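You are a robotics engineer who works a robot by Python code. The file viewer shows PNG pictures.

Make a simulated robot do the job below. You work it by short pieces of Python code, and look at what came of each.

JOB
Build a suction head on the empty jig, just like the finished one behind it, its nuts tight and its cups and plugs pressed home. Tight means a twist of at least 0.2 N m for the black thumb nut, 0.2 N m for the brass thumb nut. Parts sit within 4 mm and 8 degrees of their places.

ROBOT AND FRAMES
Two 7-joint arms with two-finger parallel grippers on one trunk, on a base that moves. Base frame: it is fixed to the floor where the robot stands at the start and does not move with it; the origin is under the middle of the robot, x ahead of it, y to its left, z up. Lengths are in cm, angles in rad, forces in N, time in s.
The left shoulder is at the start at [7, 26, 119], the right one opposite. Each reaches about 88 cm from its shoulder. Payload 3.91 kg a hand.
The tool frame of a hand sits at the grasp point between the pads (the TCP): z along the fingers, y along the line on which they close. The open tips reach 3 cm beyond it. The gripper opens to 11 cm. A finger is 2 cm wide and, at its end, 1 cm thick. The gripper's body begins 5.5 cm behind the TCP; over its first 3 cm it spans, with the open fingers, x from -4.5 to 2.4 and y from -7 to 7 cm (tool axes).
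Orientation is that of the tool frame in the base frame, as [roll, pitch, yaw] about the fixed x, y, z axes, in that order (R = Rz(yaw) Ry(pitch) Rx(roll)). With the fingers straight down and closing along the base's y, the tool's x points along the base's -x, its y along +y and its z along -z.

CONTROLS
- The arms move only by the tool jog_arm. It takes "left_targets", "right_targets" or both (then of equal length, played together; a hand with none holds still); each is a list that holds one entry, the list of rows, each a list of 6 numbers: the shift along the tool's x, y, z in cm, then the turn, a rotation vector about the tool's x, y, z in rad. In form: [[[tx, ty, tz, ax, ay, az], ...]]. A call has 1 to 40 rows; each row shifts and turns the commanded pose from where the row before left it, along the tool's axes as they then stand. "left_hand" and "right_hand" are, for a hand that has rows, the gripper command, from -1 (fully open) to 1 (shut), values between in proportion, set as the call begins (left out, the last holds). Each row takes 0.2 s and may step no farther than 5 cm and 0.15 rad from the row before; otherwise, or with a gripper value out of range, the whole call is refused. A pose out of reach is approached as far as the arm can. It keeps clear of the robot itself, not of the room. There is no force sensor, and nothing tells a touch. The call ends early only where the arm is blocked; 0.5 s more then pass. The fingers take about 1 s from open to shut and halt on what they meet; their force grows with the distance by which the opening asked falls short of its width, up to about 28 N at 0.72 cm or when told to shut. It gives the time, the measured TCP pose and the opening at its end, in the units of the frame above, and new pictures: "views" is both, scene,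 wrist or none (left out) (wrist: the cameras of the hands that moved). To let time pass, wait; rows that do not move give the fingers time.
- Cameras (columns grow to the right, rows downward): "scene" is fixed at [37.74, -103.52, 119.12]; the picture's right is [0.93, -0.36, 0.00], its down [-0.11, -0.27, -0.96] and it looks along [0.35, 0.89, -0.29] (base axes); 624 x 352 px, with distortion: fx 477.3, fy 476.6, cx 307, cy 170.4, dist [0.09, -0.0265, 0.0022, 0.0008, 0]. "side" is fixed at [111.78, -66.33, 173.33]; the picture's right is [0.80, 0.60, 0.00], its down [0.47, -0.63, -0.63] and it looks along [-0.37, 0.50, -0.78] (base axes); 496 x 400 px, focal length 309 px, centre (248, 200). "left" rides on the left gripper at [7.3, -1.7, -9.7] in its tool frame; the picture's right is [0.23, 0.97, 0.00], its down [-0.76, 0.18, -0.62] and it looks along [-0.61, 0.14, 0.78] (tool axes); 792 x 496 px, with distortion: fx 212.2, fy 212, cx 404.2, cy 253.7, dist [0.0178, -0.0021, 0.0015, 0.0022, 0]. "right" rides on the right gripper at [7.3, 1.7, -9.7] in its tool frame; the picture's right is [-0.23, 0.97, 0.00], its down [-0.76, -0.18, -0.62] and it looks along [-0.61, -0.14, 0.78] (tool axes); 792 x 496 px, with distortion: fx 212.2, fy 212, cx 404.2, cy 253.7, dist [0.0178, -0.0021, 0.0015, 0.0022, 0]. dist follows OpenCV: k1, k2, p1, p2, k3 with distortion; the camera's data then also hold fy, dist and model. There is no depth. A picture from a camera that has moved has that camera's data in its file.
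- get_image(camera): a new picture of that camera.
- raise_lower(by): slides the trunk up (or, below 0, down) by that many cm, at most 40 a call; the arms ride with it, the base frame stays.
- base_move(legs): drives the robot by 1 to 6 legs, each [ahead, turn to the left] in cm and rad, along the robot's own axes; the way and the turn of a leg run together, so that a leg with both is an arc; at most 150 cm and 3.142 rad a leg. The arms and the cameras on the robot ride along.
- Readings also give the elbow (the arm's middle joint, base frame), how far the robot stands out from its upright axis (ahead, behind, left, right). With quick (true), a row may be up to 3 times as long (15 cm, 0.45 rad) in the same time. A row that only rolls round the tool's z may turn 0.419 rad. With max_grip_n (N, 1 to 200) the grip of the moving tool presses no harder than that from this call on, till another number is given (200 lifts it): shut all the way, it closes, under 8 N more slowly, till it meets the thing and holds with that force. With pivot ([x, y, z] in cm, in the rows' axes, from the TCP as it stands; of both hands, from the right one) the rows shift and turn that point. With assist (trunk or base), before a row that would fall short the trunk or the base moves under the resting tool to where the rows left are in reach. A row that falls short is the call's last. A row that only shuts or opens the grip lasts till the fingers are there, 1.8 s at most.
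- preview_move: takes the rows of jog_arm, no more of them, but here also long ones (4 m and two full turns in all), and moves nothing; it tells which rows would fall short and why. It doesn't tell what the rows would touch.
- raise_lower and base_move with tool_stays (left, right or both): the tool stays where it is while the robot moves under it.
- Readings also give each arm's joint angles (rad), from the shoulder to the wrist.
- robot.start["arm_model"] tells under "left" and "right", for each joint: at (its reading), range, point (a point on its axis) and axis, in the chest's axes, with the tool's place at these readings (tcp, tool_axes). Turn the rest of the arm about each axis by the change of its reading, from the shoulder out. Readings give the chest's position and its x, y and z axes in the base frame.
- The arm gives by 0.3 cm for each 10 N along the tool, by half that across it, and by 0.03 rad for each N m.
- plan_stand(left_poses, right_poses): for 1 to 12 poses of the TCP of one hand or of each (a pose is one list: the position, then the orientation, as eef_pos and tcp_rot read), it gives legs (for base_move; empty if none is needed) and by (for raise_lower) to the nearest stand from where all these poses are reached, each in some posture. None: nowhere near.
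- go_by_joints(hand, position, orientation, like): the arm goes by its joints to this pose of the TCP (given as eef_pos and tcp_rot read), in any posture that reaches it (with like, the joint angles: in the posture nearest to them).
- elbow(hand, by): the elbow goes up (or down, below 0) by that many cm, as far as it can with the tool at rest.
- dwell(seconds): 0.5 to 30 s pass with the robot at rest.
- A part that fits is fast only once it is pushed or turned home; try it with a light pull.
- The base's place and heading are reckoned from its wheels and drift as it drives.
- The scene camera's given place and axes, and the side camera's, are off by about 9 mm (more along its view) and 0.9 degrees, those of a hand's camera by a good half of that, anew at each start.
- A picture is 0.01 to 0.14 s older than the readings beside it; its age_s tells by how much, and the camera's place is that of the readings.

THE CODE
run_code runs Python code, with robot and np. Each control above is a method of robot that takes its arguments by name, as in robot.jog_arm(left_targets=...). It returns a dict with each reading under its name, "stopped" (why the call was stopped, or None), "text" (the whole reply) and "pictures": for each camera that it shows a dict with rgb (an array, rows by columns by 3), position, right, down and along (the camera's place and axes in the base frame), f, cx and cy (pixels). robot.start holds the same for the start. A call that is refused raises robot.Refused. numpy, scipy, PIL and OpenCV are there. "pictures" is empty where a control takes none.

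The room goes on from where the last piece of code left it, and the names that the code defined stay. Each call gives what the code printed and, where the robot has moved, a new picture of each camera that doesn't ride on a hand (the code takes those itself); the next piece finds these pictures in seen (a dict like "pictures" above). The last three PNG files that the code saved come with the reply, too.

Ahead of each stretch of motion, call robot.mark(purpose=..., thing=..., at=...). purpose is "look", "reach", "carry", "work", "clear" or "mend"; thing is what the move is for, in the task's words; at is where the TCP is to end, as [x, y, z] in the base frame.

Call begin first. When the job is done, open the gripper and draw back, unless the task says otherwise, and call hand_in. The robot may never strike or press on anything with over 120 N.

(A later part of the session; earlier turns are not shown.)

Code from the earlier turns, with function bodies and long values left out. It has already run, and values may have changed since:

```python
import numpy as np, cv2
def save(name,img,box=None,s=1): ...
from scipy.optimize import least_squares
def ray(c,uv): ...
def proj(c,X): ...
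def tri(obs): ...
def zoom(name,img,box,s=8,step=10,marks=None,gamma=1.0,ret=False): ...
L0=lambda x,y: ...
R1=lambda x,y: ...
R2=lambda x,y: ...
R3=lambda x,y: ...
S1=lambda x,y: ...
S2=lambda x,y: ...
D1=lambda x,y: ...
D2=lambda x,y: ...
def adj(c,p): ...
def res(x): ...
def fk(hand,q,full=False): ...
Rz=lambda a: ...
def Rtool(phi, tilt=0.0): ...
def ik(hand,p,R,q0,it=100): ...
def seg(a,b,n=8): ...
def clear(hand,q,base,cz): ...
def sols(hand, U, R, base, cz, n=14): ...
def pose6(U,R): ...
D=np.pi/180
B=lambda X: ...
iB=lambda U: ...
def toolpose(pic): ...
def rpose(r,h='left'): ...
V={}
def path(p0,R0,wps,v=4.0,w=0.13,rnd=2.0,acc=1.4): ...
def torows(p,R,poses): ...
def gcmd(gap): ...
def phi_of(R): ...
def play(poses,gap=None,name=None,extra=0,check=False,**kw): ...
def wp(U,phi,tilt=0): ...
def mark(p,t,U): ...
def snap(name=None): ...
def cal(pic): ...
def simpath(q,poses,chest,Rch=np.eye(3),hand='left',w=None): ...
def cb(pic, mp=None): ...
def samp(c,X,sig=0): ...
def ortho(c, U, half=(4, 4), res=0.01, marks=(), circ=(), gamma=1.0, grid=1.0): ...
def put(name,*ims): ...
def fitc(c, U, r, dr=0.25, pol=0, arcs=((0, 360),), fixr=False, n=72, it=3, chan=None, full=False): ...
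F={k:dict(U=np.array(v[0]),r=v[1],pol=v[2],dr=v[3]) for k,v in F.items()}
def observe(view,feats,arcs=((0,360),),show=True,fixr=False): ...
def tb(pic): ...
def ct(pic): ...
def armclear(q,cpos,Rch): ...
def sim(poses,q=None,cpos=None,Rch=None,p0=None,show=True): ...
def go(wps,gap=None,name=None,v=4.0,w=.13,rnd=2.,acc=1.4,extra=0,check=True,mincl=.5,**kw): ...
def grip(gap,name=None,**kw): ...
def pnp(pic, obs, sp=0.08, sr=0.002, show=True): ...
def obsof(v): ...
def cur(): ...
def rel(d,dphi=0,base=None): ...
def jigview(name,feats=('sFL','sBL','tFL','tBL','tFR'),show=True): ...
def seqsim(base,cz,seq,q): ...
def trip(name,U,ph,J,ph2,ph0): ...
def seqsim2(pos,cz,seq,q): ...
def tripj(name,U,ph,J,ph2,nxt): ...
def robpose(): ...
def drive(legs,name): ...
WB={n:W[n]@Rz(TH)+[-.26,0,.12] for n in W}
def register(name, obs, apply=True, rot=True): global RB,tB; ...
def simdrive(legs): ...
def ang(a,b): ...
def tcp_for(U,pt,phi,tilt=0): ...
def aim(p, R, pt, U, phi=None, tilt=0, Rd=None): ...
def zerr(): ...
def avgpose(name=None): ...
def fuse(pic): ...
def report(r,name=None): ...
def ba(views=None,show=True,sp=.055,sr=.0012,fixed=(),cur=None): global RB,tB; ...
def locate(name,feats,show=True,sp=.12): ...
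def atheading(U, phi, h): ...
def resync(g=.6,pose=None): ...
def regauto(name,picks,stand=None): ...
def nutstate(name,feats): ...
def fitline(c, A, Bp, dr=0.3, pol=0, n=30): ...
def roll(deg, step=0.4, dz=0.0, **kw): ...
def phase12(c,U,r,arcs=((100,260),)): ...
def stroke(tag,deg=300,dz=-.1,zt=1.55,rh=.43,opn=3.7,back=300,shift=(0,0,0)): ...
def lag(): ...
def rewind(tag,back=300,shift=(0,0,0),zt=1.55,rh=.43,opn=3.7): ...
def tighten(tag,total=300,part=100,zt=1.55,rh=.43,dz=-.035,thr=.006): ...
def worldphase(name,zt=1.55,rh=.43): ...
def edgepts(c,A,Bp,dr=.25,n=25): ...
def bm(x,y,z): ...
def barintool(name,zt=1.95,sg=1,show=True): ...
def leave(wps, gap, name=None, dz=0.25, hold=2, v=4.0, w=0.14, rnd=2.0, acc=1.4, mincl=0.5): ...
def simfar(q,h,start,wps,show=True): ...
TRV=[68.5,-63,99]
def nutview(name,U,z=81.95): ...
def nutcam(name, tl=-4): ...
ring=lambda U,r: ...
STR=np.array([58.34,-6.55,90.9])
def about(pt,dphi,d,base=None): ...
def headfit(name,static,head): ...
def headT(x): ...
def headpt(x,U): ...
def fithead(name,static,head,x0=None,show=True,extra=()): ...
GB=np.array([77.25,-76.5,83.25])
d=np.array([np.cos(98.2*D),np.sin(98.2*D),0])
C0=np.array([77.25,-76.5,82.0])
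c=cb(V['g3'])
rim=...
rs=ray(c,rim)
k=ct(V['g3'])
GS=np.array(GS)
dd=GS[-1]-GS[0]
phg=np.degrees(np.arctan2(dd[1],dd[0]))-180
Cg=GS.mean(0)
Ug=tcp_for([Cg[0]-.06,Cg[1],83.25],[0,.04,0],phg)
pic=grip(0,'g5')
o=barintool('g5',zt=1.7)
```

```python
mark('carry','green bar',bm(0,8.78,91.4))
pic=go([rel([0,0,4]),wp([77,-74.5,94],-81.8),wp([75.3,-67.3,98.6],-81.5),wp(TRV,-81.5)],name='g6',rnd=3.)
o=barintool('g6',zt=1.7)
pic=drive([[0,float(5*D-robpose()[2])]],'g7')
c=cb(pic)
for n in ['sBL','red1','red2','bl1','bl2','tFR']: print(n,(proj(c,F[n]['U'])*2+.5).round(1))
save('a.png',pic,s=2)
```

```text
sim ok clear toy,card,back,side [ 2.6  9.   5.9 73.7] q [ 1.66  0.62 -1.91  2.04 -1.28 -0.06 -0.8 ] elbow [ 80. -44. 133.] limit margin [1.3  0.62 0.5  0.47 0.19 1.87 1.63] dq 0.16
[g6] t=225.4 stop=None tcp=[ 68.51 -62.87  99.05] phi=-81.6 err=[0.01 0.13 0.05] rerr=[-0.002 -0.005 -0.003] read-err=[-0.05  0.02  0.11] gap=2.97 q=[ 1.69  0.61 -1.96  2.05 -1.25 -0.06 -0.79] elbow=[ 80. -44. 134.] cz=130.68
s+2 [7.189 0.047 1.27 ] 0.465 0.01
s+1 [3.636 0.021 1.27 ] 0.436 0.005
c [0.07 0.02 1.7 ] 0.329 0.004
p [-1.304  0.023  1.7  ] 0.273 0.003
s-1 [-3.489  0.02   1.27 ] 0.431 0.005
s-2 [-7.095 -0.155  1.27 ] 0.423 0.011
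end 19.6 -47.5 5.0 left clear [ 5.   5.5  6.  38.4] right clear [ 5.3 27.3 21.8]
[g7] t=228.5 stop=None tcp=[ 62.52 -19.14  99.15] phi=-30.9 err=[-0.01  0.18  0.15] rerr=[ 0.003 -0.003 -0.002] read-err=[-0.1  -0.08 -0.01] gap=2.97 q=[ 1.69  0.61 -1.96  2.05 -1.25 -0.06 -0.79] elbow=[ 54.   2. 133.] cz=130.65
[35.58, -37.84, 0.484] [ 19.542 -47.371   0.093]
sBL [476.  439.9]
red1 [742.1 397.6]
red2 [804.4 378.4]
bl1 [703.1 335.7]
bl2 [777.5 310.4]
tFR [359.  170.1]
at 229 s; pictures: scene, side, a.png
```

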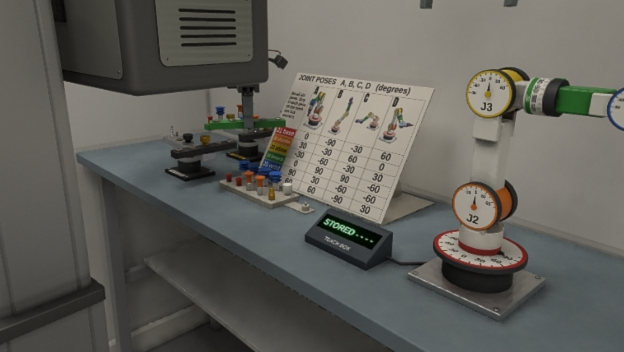

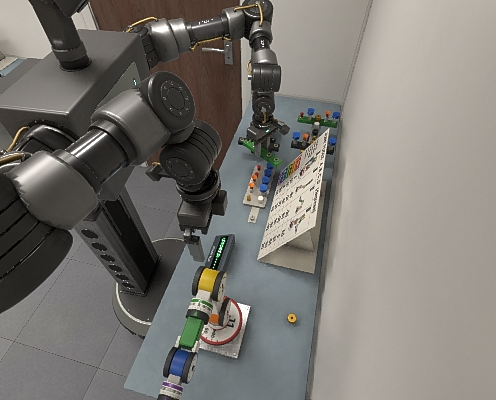

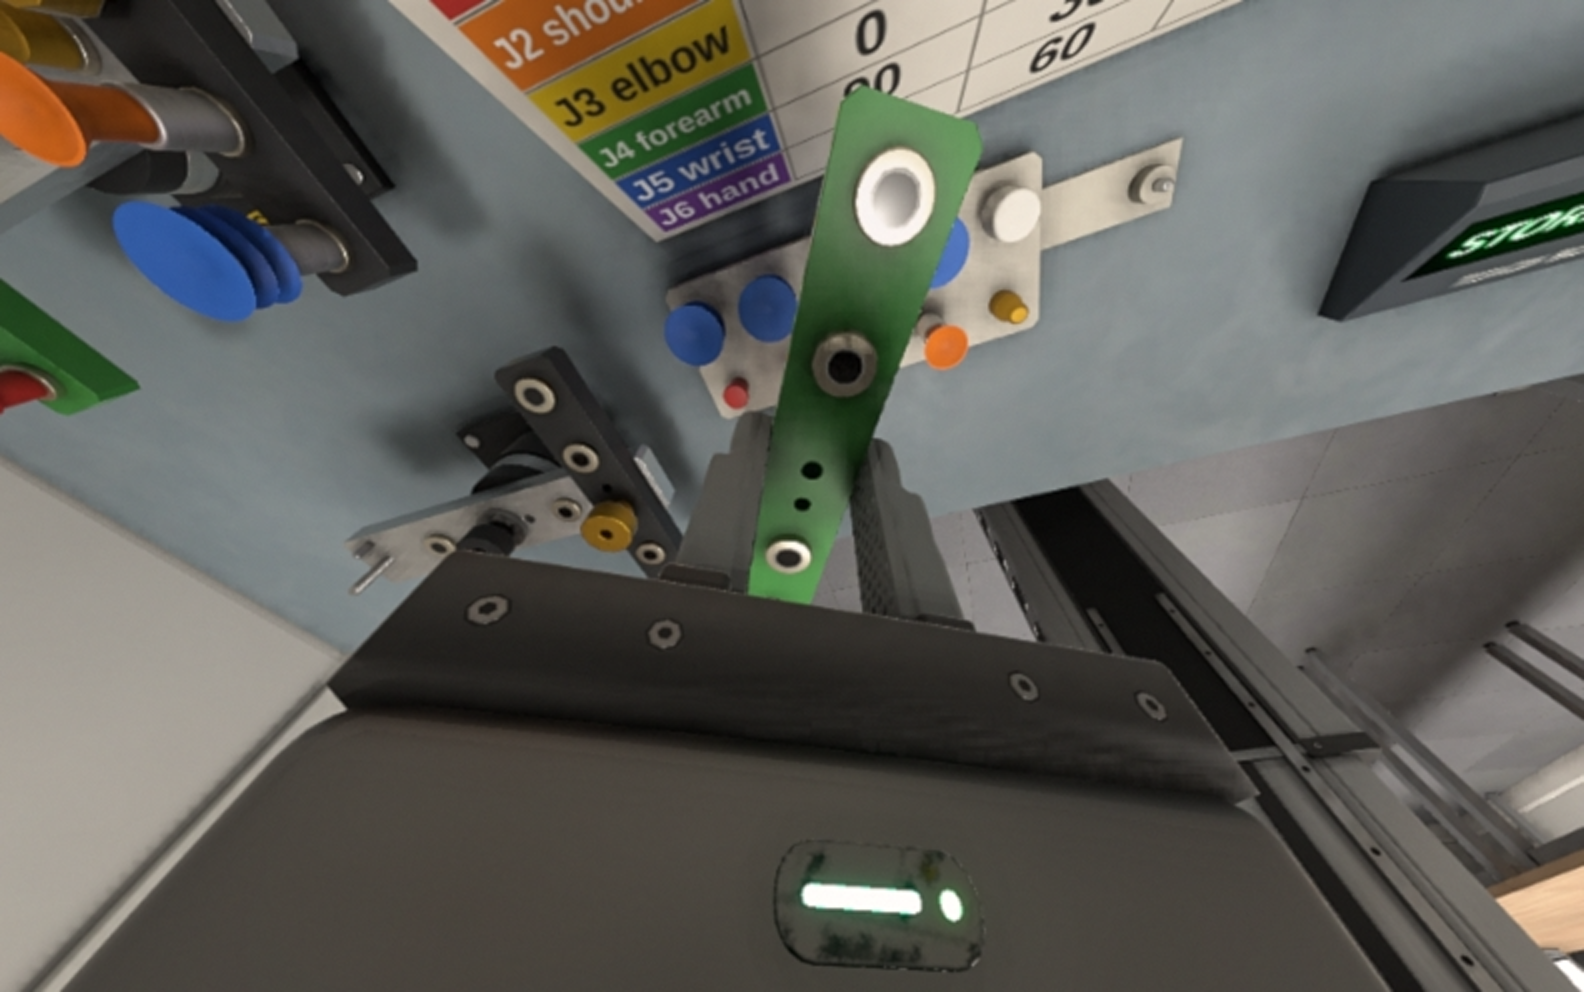

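```python
regauto('g7',{'sBL':(471,441),'red1':(736,394),'bl1':(694,333)})
register('g7',obsof('g7')+[(F['bl2']['U'],L0(768,308))])
resync(.5)
U,R=cur();ph0=np.degrees(np.arctan2(R[1,0],R[0,0]));print(U,ph0)
pic=go([wp([59.5,-6,98.7],ph0+105),wp([58.75,6.4,96.3],178.7)],w=.14,name='g8')
save('a.png',pic,s=2)
observe('g8',['sFL','sFR','red1','red2','bl1'])
```

```text
register [ 0.208  0.334  0.012  0.    -0.018  0.024  0.     0.     0.   ] res [[0.2, -0.1], [-0.2, 0.5], [0.0, -0.2]]
register [-0.122  0.131 -0.005 -0.     0.008 -0.011 -0.    -0.    -0.   ] res [[-0.0, 0.1], [-0.2, 0.2], [0.1, -0.2]]
register [ 0.041 -0.038  0.002  0.    -0.008  0.01  -0.    -0.    -0.   ] res [[-0.0, 0.1], [-0.1, -0.1], [0.2, -0.6], [-0.1, 0.4]]
[ 62.273 -19.676  99.071] -31.322477222566206
sim ok clear toy,card,back,side [47.4 11.1 19.2 25.2] q [ 1.59  1.19 -1.89  1.75 -1.27 -0.05  2.02] elbow [ 38.  14. 130.] limit margin [1.28 1.02 0.61 0.45 0.17 1.93 0.98] dq 0.03
[g8] t=234.8 stop=None tcp=[58.77  6.43 96.42] phi=178.5 err=[0.02 0.03 0.12] rerr=[ 0.003 -0.005 -0.003] read-err=[ 0.01  0.08 -0.02] gap=2.97 q=[ 1.63  1.18 -1.95  1.75 -1.25 -0.04  2.02] elbow=[ 38.  14. 131.] cz=130.82
g8 sFL [54.912  6.832 81.06 ] 0.406 0.013 d [-0.07  0.03]
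g8 sFR [54.95  -2.327 81.064] 0.397 0.006 d [-0.08  0.06]
g8 red1 [ 60.16  -13.784  83.2  ] 0.736 0.01 d [-0.12  0.08]
g8 red2 [ 60.204 -17.95   83.2  ] 0.772 0.014 d [-0.1   0.08]
g8 bl1 [ 64.845 -13.906  85.44 ] 1.551 0.011 d [-0.06 -0.01]
at 235 s; pictures: scene, side, a.png
```

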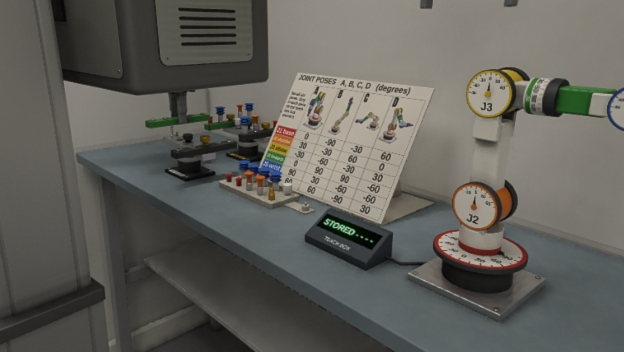

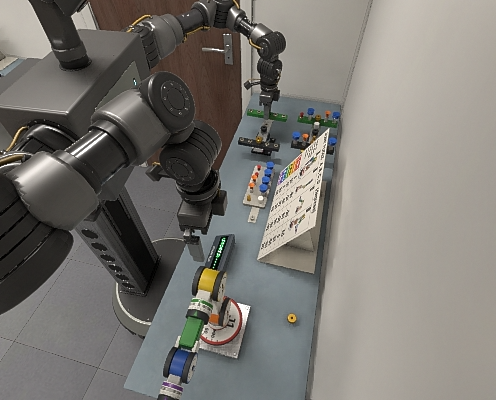

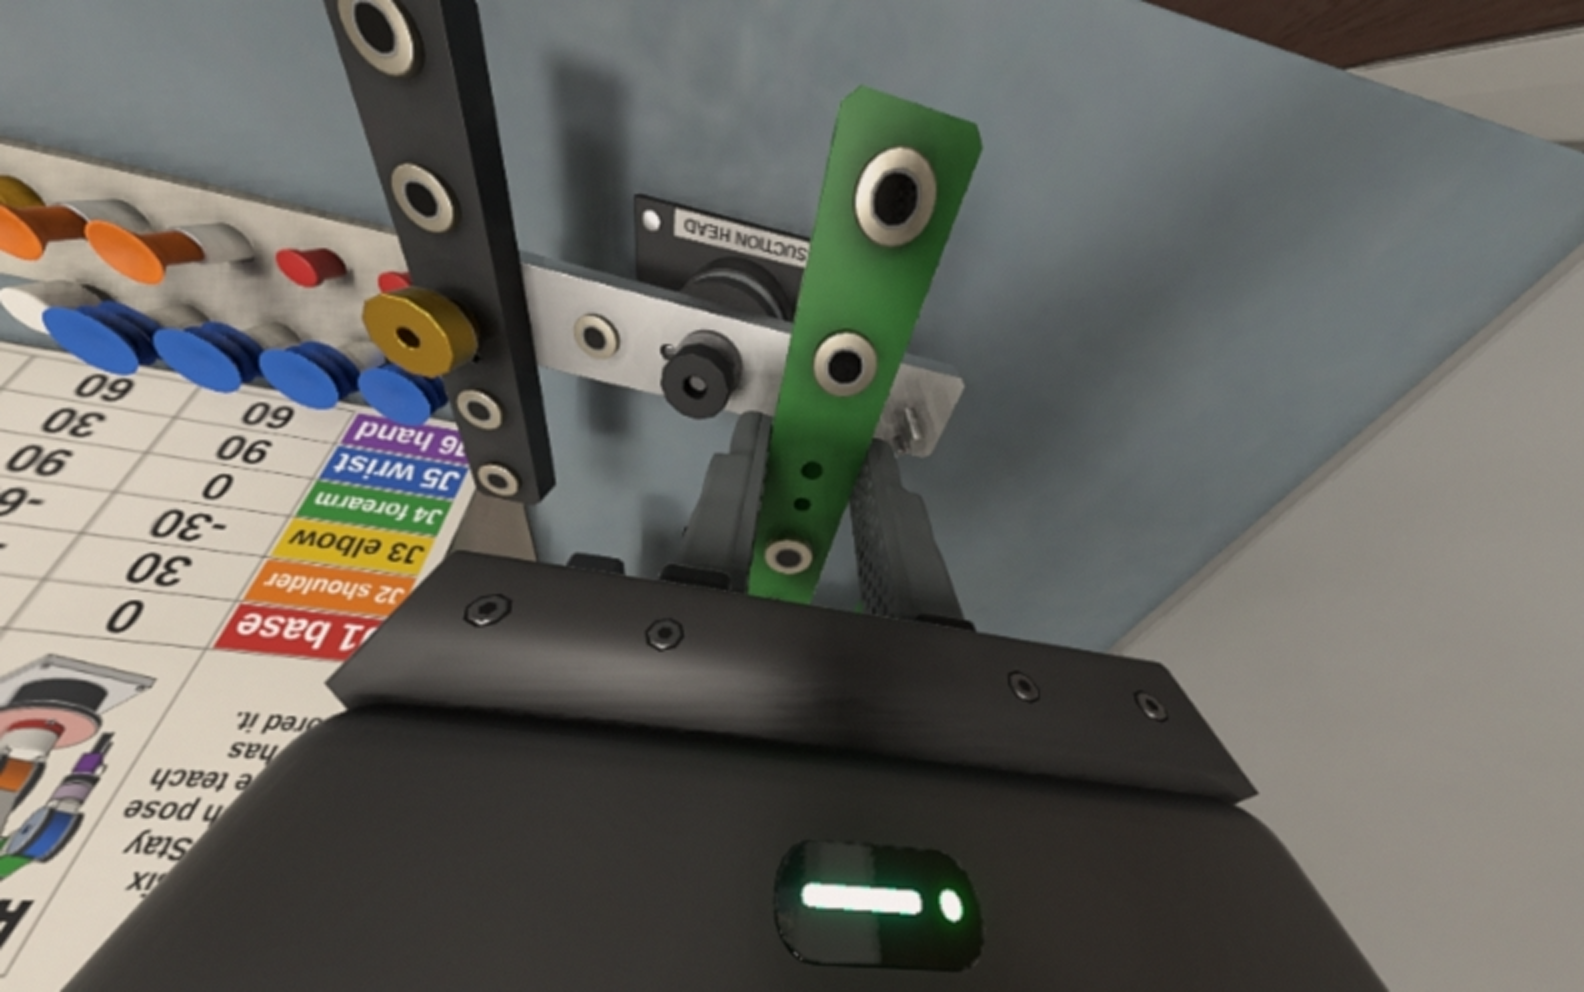

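```python
c,p,R,hx=fithead('g8',['sFR','red2','bl2'],['b1','b2','b3','b4','kR'],[.045,0,0,0,0,0])
STL=np.array([58.80,11.02,90.9])
tip=headpt(hx,STL);print('tip',tip)
Rh=headT(hx)[0]
mk=np.r_[headpt(hx,ring(STL,.3)),headpt(hx,ring([STL[0],STL[1],88.1],.3)),headpt(hx,ring([STL[0]+1.4,STL[1]-.04,89.15],.22))]
put('a.png',zoom('',V['g8'],(435,185,485,240),s=14,marks=proj(c,mk),gamma=.8,ret=True),zoom('',V['g8'],(435,185,485,240),s=14,gamma=.8,ret=True))
o=fitc(c,headpt(hx,[58.58,2.23,90.76]),.43,.2,1);print('black nut',o,headpt(hx,[58.58,2.23,90.76]))
o=fitc(c,headpt(hx,[STR[0],STR[1],92.15]),.33,.2,1);print('brass nut',o,headpt(hx,[STR[0],STR[1],92.15]))
```

```text
g8 cam [-0.063  0.056  0.01   0.     0.001 -0.001] head tilt [ 0.039 -0.001] yaw 0.07 shift [ 0.05  0.01 -0.01] tool [58.83  6.43 96.44] z [ 0.004  0.003 -1.   ]
   res {'sFR': [-0.1, 0.1], 'red2': [-0.2, 0.0], 'bl2': [0.8, -0.1], 'b1': [-0.0, 0.1], 'b2': [-0.1, -0.2], 'b3': [0.0, 0.0], 'b4': [-0.1, -0.0], 'kR': [0.3, 0.0]}
tip [58.835 10.752 91.337]
black nut (array([58.56 ,  1.967, 90.853]), np.float64(0.451), 0.012) [58.626  1.974 90.853]
brass nut (array([58.381, -6.885, 91.898]), np.float64(0.315), 0.01) [58.397 -6.854 91.898]
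at 235 s; pictures: a.png
```

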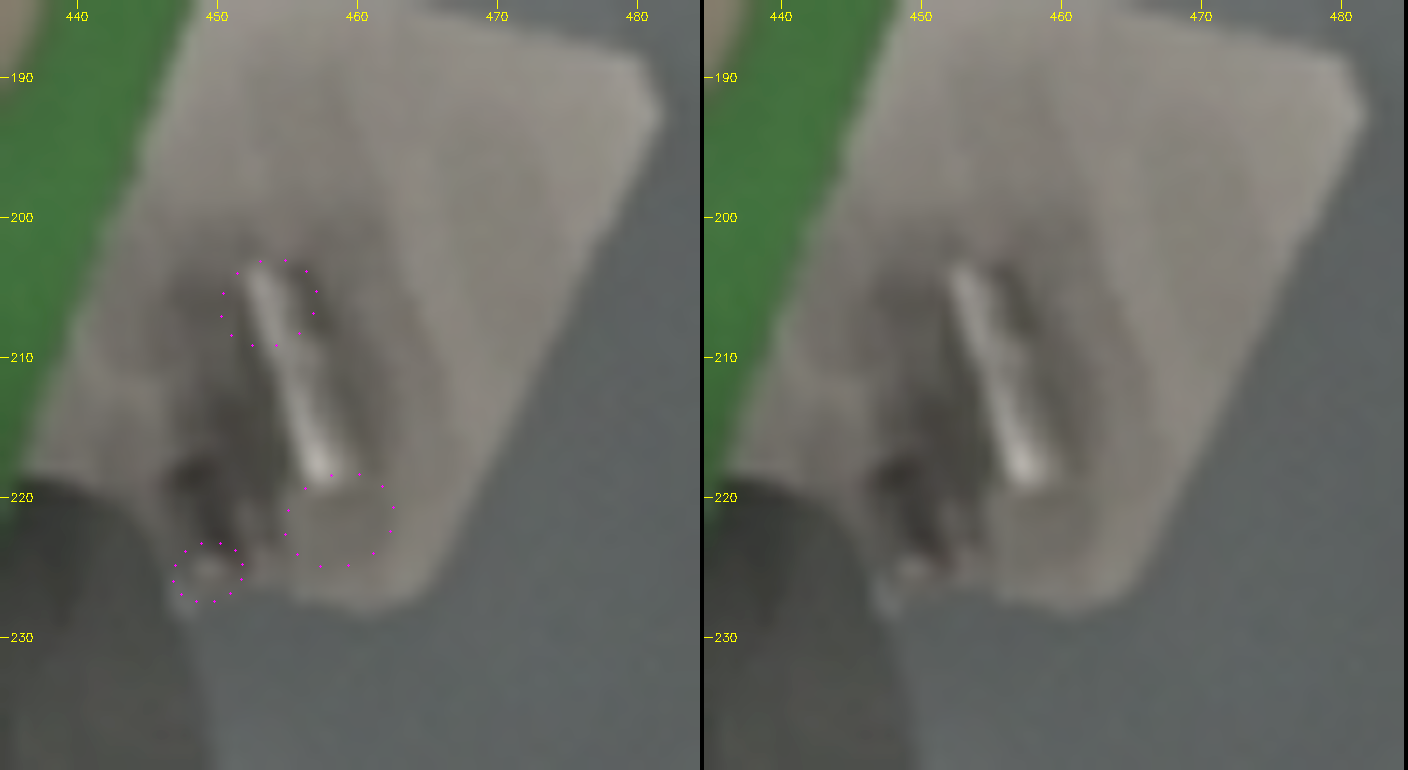

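```python
for n in ['b1','b2','b3','b4','kR']:
    U=fitc(c,headpt(hx,F[n]['U']),F[n]['r'],.2,1)[0];F['T'+n]=dict(F[n],U=U)
F['Tnut']=dict(U=fitc(c,headpt(hx,[58.58,2.23,90.76]),.43,.2,1)[0],r=.45,pol=1,dr=.2)
F['Tbr']=dict(U=np.array([58.381,-6.885,91.898]),r=.32,pol=1,dr=.2)
HG=np.array([.05,.025,3.27]);TIP=np.array([58.835,10.77,91.34])
pic=go([aim(p,R,HG,TIP+[0,0,.45],178.55)],name='g9',v=2.5)
FE=['Tb2','Tb3','Tb4','TkR','Tnut','Tbr','sFR','sFL']
c,p,R=locate('g9',FE);e=p+R@HG-TIP;print('err',e)
save('a.png',pic,s=2)
```

```text
sim ok clear toy,card,back,side [62.1 22.7 27.6 25. ] q [ 1.6   1.2  -1.97  1.6  -1.2   0.    1.86] elbow [ 37.  14. 130.] limit margin [1.35 1.37 0.59 0.79 0.23 1.98 1.  ] dq 0.05
[g9] t=236.0 stop=None tcp=[58.88 10.65 95.19] phi=178.4 err=[ 0.08 -0.07  0.26] rerr=[ 0.003 -0.008 -0.003] read-err=[-0.07  0.18 -0.25] gap=2.97 q=[ 1.6   1.21 -1.95  1.61 -1.21 -0.    1.86] elbow=[ 37.  15. 130.] cz=130.82
pnp [-0.034  0.03   0.049 -0.002  0.002 -0.001] res [[0.0, 0.2], [-0.1, 0.0], [0.1, 0.1], [0.2, 0.0], [-0.1, -0.1], [-0.2, -0.2], [0.1, 0.1], [-0.0, -0.7]] tool [58.917 10.754 95.06 ] phi 178.56 z axis [ 0.005  0.003 -1.   ]
err [0.049 0.019 0.45 ]
at 236 s; pictures: scene, side, a.png
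```

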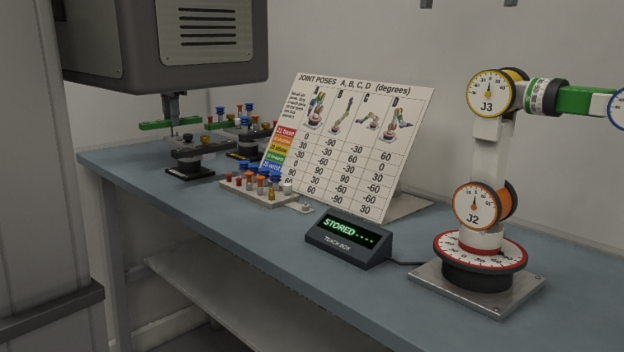

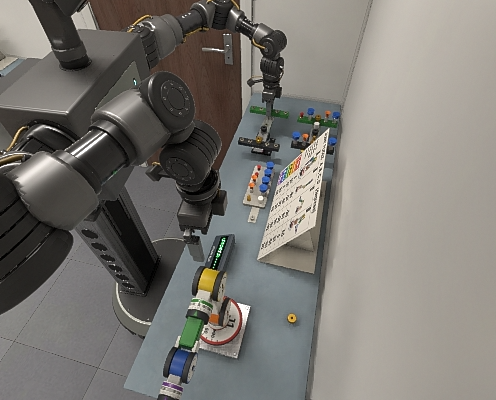

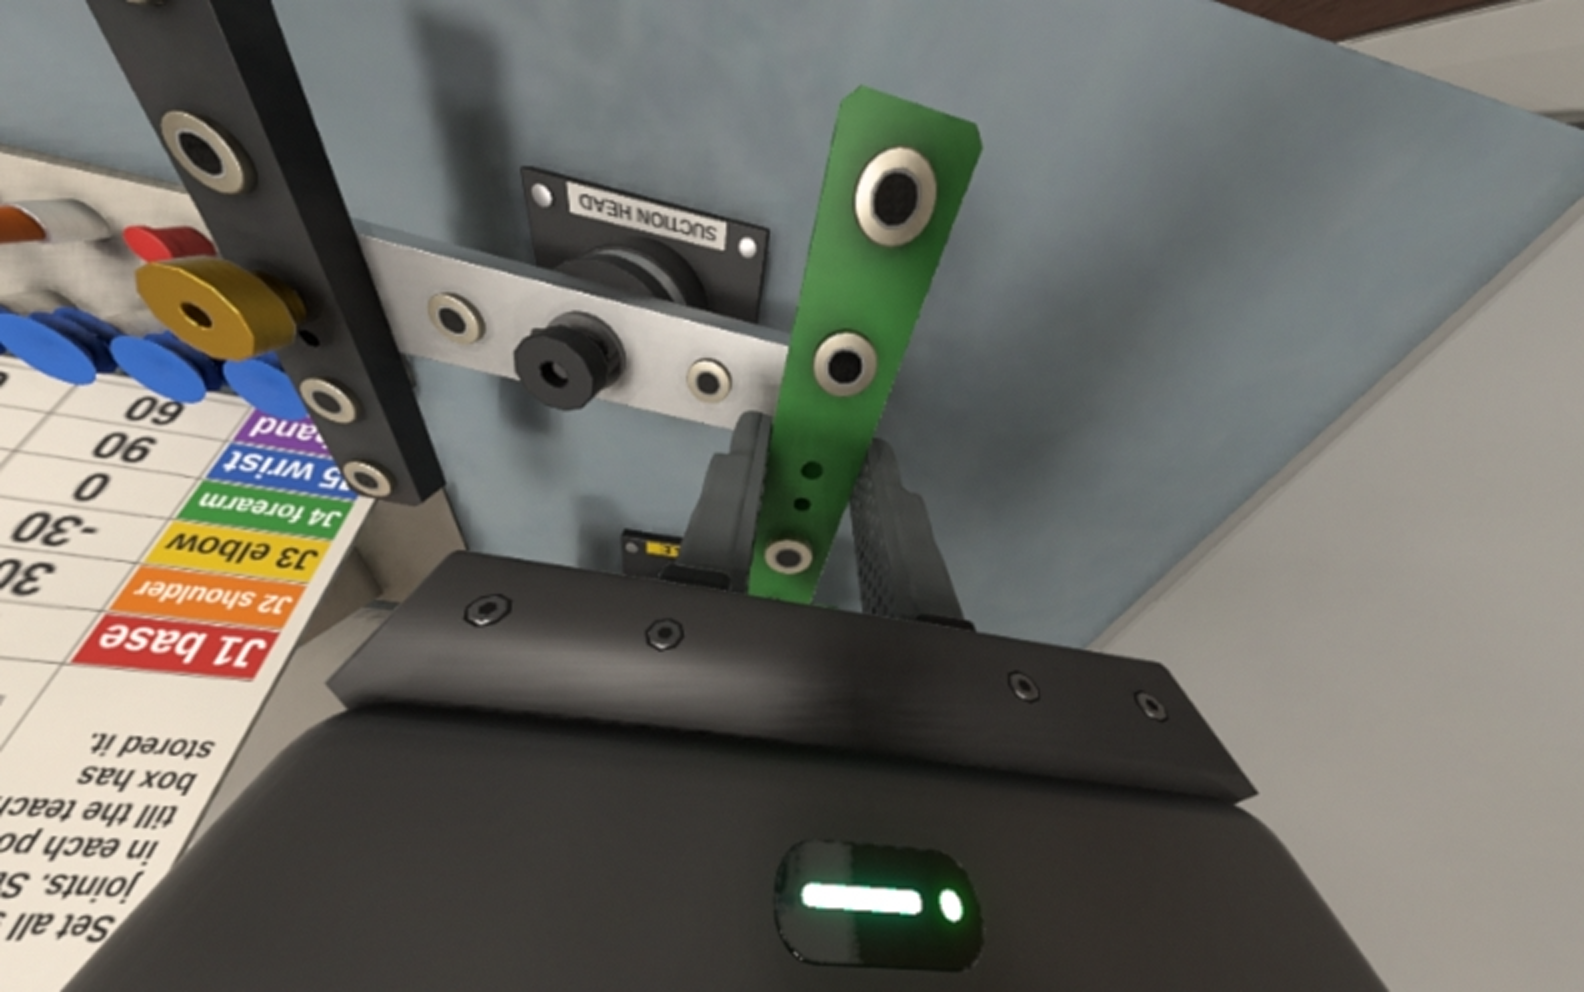

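```python
pic=play([rel([-.04,0,-.25]),rel([-.04,0,-.65]),rel([-.04,.02,-1.05])],name='g10')
c,p,R,hx=fithead('g10',['sFR','sFL'],['b2','b3','b4','kR','kL'],[.039,0,0,0.05,0,0])
tip=headpt(hx,STL);print('bar bottom',p+R@HG,'tip',tip,'err',p+R@HG-tip,'zerr',zerr())
```

```text
[g10] t=237.0 stop=None tcp=[58.71 10.92 94.29] phi=178.5 err=[-0.05  0.19  0.41] rerr=[ 0.007 -0.006 -0.002] read-err=[ 0.06 -0.01  0.05] gap=2.97 q=[ 1.58  1.2  -1.95  1.6  -1.19 -0.01  1.85] elbow=[ 37.  15. 130.] cz=130.71
g10 cam [-0.105  0.085  0.019 -0.     0.    -0.001] head tilt [-0.012 -0.003] yaw 0.12 shift [ 0.03  0.02 -0.01] tool [58.85 10.84 94.35] z [ 0.003  0.004 -1.   ]
   res {'sFR': [0.0, 0.5], 'sFL': [-0.0, -0.2], 'b2': [-0.0, -0.0], 'b3': [-0.0, -0.0], 'b4': [0.1, 0.1], 'kR': [0.1, -0.1], 'kL': [-0.1, 0.0]}
bar bottom [58.808 10.878 91.084] tip [58.792 11.118 90.826] err [ 0.015 -0.24   0.258] zerr 0.43830109170272635
at 237 s; pictures: scene, side
```

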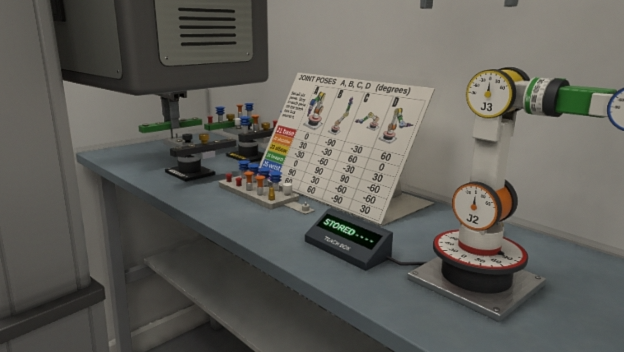

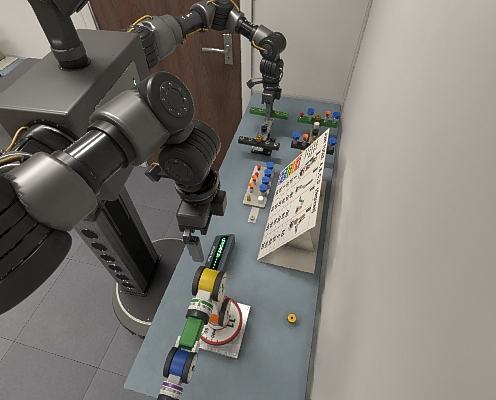

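```python
mark('mend','green bar',[58.8,11.0,93.8])
pic=play([rel([0,.04,.27]),rel([0,.14,.27]),rel([0,.25,.25]),rel([0,.25,.1])],name='g11')
c,p,R,hx=fithead('g11',['sFR','sFL'],['b2','b3','b4','kR','kL'],[0.,0,0,0.03,0,0])
tip=headpt(hx,STL);print('bar bottom',p+R@HG,'tip',tip,'err',p+R@HG-tip,'zerr',zerr())
o=barintool('g11',zt=1.7)
```

```text
[g11] t=238.2 stop=None tcp=[58.83 11.05 94.25] phi=178.5 err=[0.07 0.06 0.28] rerr=[ 0.001 -0.006 -0.002] read-err=[-0.01 -0.02  0.05] gap=2.97 q=[ 1.57  1.2  -1.95  1.58 -1.19 -0.    1.84] elbow=[ 37.  15. 130.] cz=130.7
g11 cam [-0.085  0.05  -0.026 -0.     0.    -0.001] head tilt [-0.016 -0.006] yaw 0.1 shift [ 0.03  0.02 -0.01] tool [58.86 10.96 94.33] z [ 0.003 -0.001 -1.   ]
   res {'sFR': [0.0, 0.4], 'sFL': [0.0, -0.2], 'b2': [-0.0, -0.0], 'b3': [0.1, 0.0], 'b4': [-0.0, 0.0], 'kR': [0.1, -0.0], 'kL': [-0.1, 0.0]}
bar bottom [58.823 10.988 91.061] tip [58.774 11.151 90.8  ] err [ 0.049 -0.163  0.26 ] zerr 0.3029201430122157
s+2 [ 7.246 -0.007  1.27 ] 0.468 0.012
s+1 [3.642 0.016 1.27 ] 0.436 0.005
c [0.081 0.016 1.7  ] 0.335 0.004
p [-1.311  0.015  1.7  ] 0.281 0.005
s-1 [-3.487  0.026  1.27 ] 0.458 0.004
s-2 [-7.1    0.006  1.27 ] 0.409 0.014
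at 238 s; pictures: scene, side
```

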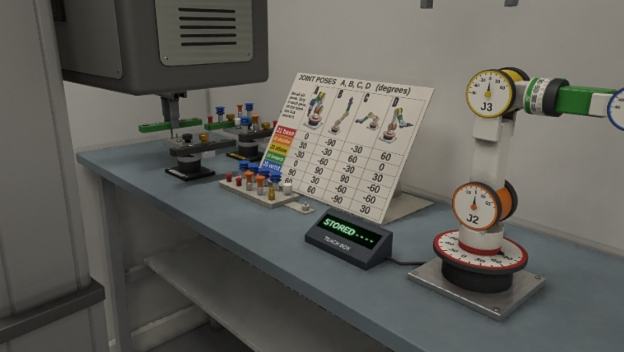

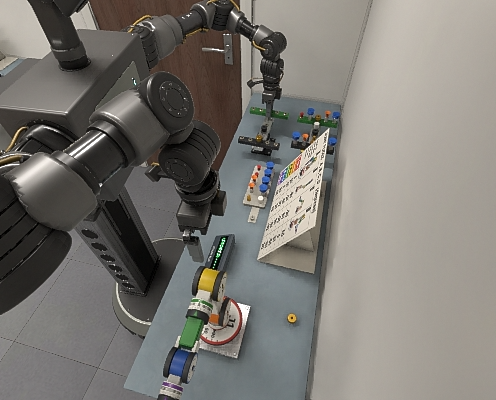

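```python
pic=play([rel([-.02,0,.2]),rel([-.03,0,.36])],name='g12')
c,p,R,hx=fithead('g12',['sFR','sFL'],['b2','b3','b4','kR','kL'],[0.,0,0,0.03,0,0])
tip=headpt(hx,STL);print('bar bottom',p+R@HG,'tip',tip,'err',p+R@HG-tip,'zerr',zerr(),'cmd',cur()[0])
zoom('a.png',robot.get_image(camera='scene')['pictures']['scene'],(135,100,235,180),s=10)
```

```text
[g12] t=239.1 stop=None tcp=[58.88 11.07 94.41] phi=178.4 err=[0.15 0.08 0.07] rerr=[ 0.002 -0.005 -0.004] read-err=[-0.23  0.03  0.11] gap=2.97 q=[ 1.58  1.2  -1.95  1.59 -1.2  -0.    1.84] elbow=[ 37.  15. 130.] cz=130.57
g12 cam [-0.058  0.036  0.003 -0.     0.    -0.001] head tilt [ 0.01  -0.007] yaw 0.01 shift [ 0.03  0.01 -0.01] tool [58.81 11.04 94.49] z [ 0.001 -0.    -1.   ]
   res {'sFR': [0.1, 0.6], 'sFL': [-0.1, -0.3], 'b2': [-0.0, -0.0], 'b3': [-0.0, -0.1], 'b4': [0.0, 0.1], 'kR': [0.2, 0.1], 'kL': [-0.1, -0.0]}
bar bottom [58.762 11.063 91.215] tip [58.78  10.964 91.011] err [-0.017  0.099  0.204] zerr 0.12901080427418776 cmd [58.73  10.988 94.334]
at 239 s; pictures: scene, side, a.png
```

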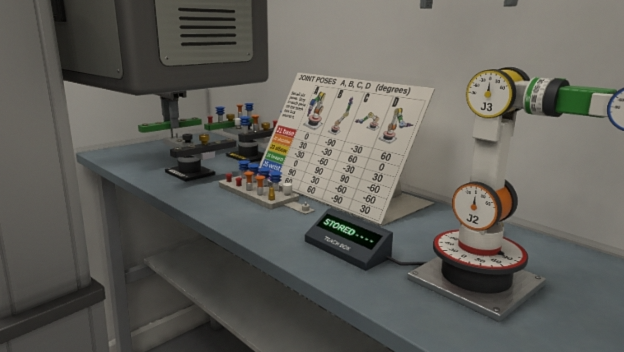

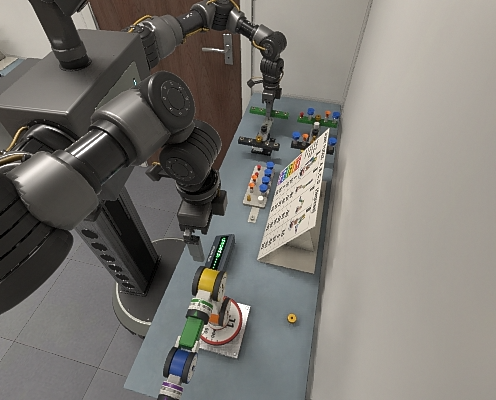

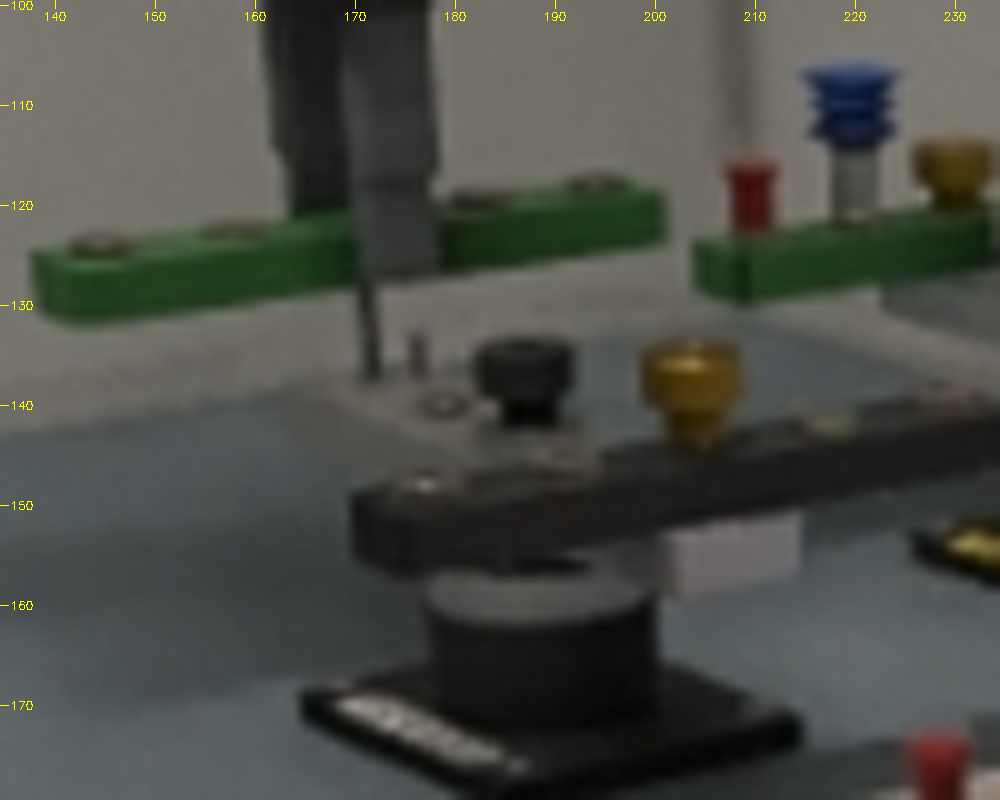

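```python
mark('carry','green bar',bm(0,8.78,91.4))
pic=play([rel([.01,0,-.2]),rel([.01,0,-.45]),rel([.01,0,-.65])],name='g13')
c,p,R,hx=fithead('g13',['sFR','sFL'],['b2','b3','b4','kR','kL'],[0.,0,0,0.03,0,0])
tip=headpt(hx,STL);print('bar bottom',p+R@HG,'tip',tip,'err',p+R@HG-tip,'zerr',zerr(),'cmd',cur()[0])
```

```text
[g13] t=240.0 stop=None tcp=[58.88 11.04 93.7 ] phi=178.6 err=[0.14 0.05 0.01] rerr=[ 0.002 -0.006 -0.   ] read-err=[-0.18  0.06  0.05] gap=2.97 q=[ 1.56  1.2  -1.95  1.58 -1.18 -0.01  1.84] elbow=[ 37.  15. 130.] cz=130.58
g13 cam [-0.06  -0.005 -0.012 -0.     0.    -0.001] head tilt [ 0.013 -0.008] yaw 0.15 shift [ 0.03  0.02 -0.01] tool [58.79 11.02 93.73] z [ 0.002  0.    -1.   ]
   res {'sFR': [0.1, 0.5], 'sFL': [-0.1, -0.3], 'b2': [-0.0, -0.1], 'b3': [0.0, 0.0], 'b4': [0.0, 0.0], 'kR': [0.2, 0.0], 'kL': [-0.1, 0.0]}
bar bottom [58.745 11.042 90.461] tip [58.757 10.944 91.045] err [-0.012  0.097 -0.584] zerr 0.038815339613691435 cmd [58.74  10.988 93.684]
at 240 s; pictures: scene, side
```

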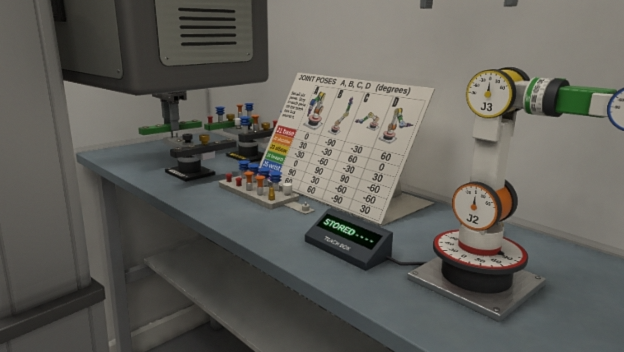

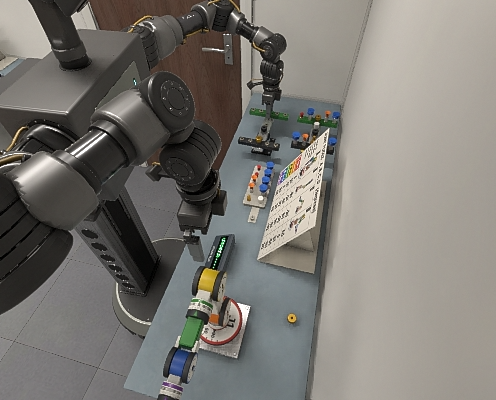

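```python
pic=play([rel([.02,.03,-z]) for z in (.4,.95,1.4,1.65)],name='g14')
c,p,R,hx=fithead('g14',['sFR','sFL'],['b2','b3','b4','kR','kL'],[0.01,0,0,0.03,0,0])
hb=p+R@HG;top=headpt(hx,[STL[0],STL[1],88.1]);print('bar bottom',hb,'beam top',top,'zerr',zerr())
if zerr()<.2 and hx[0]>-.006:
    dz=hb[2]-88.1+.12
    pic=play([rel([0,0,-dz*f]) for f in (.4,.8,1.)],name='g15')
    c,p,R,hx=fithead('g15',['sFR','sFL'],['b2','b3','b4','kR','kL'],[0.,0,0,0.03,0,0])
    hb=p+R@HG;top=headpt(hx,[STL[0],STL[1],88.1]);print('bar bottom',hb,'beam top',top,'zerr',zerr())
save('a.png',pic,s=2)
```

```text
[g14] t=241.1 stop=None tcp=[58.79 11.02 92.1 ] phi=178.4 err=[0.03 0.   0.06] rerr=[ 0.    -0.004 -0.003] read-err=[-0.02 -0.04  0.05] gap=2.97 q=[ 1.51  1.18 -1.96  1.55 -1.12 -0.01  1.83] elbow=[ 38.  14. 129.] cz=131.13
g14 cam [ 0.033  0.066  0.008 -0.     0.001 -0.001] head tilt [ 0.004 -0.007] yaw 0.04 shift [ 0.03  0.02 -0.01] tool [58.83 11.05 92.16] z [ 0.001 -0.001 -1.   ]
   res {'sFR': [0.1, 0.6], 'sFL': [-0.0, -0.3], 'b2': [-0.0, -0.0], 'b3': [-0.0, -0.0], 'b4': [0.0, 0.1], 'kR': [0.2, -0.0], 'kL': [-0.2, 0.0]}
bar bottom [58.784 11.076 88.89 ] beam top [58.795 11.022 88.149] zerr 0.08889886834705862
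[g15] t=242.0 stop=None tcp=[58.8  10.99 91.4 ] phi=178.5 err=[ 0.04 -0.03  0.28] rerr=[ 0.001 -0.009 -0.002] read-err=[0.02 0.08 0.13] gap=2.97 q=[ 1.49  1.17 -1.96  1.53 -1.1  -0.01  1.82] elbow=[ 38.  14. 129.] cz=131.17
g15 cam [ 0.031  0.036 -0.011 -0.     0.001 -0.001] head tilt [ 0.001 -0.009] yaw 0.1 shift [ 0.07 -0.01 -0.02] tool [58.82 11.08 91.5 ] z [ 0.005 -0.001 -1.   ]
   res {'sFR': [0.2, 0.5], 'sFL': [-0.3, -0.4], 'b2': [-0.1, -0.2], 'b3': [0.1, 0.0], 'b4': [0.0, 0.1], 'kR': [0.2, 0.1], 'kL': [-0.7, 0.0]}
bar bottom [58.789 11.1   88.229] beam top [58.814 11.008 88.115] zerr 0.3417581645981045
at 242 s; pictures: scene, side, a.png
```

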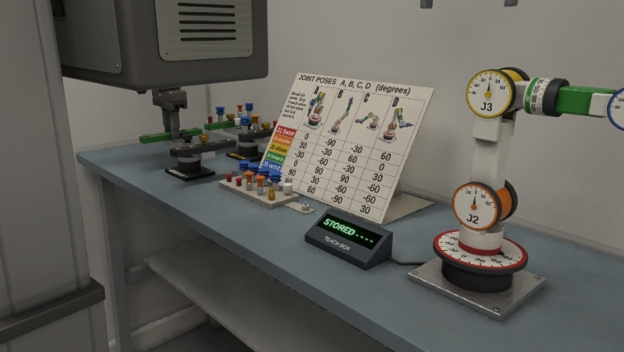

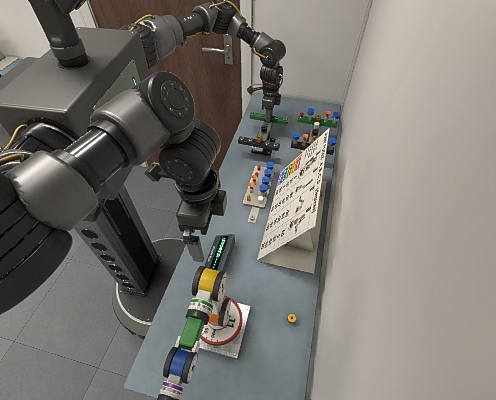

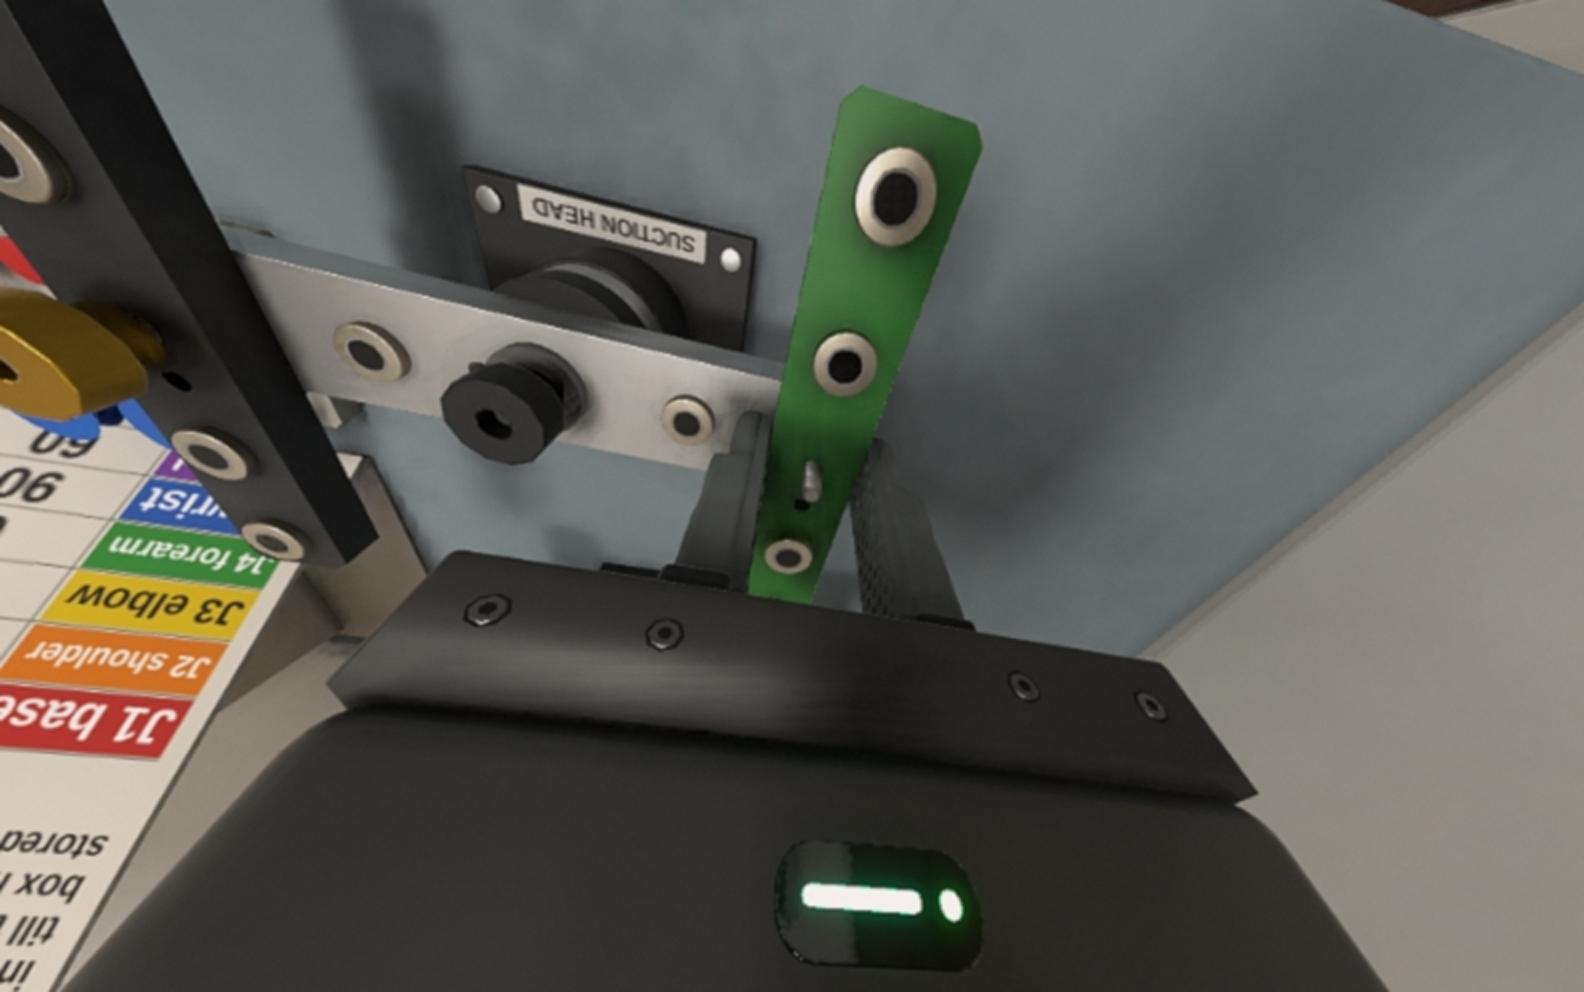

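```python
mark('clear','green bar',cur()[0]+[0,0,5])
p0=rel([0,0,.3]);ps=[p0]*3+path(*p0,[rel([0,0,5.2])],4.,.14,2.,1.4)[:-1]
mark('reach','brass thumb nut',[58.34,-6.55,93.7])
pic=leave([rel([0,0,5.4]),wp([58.3,-6.5,96.6],178.5)],3.9,'t1a',dz=.3)
c,p,R,hx=fithead('t1a',['sFL','red1','red2'],['b1','b2','b3','b4','kR','kL'],[0.,0,0,0.03,0,0])
o=fitc(c,headpt(hx,[STR[0],STR[1],92.15]),.33,.25,1);o2=fitc(c,o[0],1.27,.15,-1,chan=(1,0,-1),arcs=((-80,80),));print(o,o2,headpt(hx,[STR[0],STR[1],92.15]))
print(phase12(c,o[0],1.27,((0,360),)),phase12(c,o[0],1.27,((-80,80),)))
save('a.png',pic,s=2);put('b.png',ortho(c,o[0],half=(2.5,2.5),res=.01,gamma=.7))
```

```text
sim ok clear toy,card,back,side [60.7 17.2 27.3 25. ] q [ 1.57  0.99 -1.89  2.04 -1.28 -0.14  2.49] elbow [ 44.  11. 130.] limit margin [1.36 1.36 0.6  0.48 0.18 1.87 0.52] dq 0.1
[t1a] t=244.8 stop=None tcp=[58.21 -6.51 96.68] phi=178.4 err=[-0.09 -0.01  0.08] rerr=[ 0.002 -0.005 -0.001] read-err=[ 0.1   0.   -0.02] gap=3.96 q=[ 1.55  1.   -1.87  2.04 -1.3  -0.15  2.48] elbow=[ 44.  11. 130.] cz=131.41
t1a cam [ 0.028  0.062  0.103 -0.     0.001 -0.003] head tilt [-0.003  0.001] yaw -0.13 shift [-0.02  0.    0.01] tool [58.36 -6.45 96.63] z [ 0.005  0.001 -1.   ]
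   res {'sFL': [0.1, -0.2], 'red1': [-0.1, 0.0], 'red2': [-0.0, 0.2], 'b1': [-0.0, -0.1], 'b2': [-0.0, 0.0], 'b3': [0.1, 0.0], 'b4': [0.2, -0.0], 'kR': [-0.0, -0.1], 'kL': [-0.1, 0.1]}
(array([58.289, -6.524, 92.203]), np.float64(0.315), 0.007) (array([58.307, -6.528, 92.203]), np.float64(1.254), 0.007) [58.313 -6.519 92.203]
(np.float64(17.0), np.float64(0.015)) (np.float64(18.0), np.float64(0.022))
at 245 s; pictures: scene, side, a.png, b.png
```

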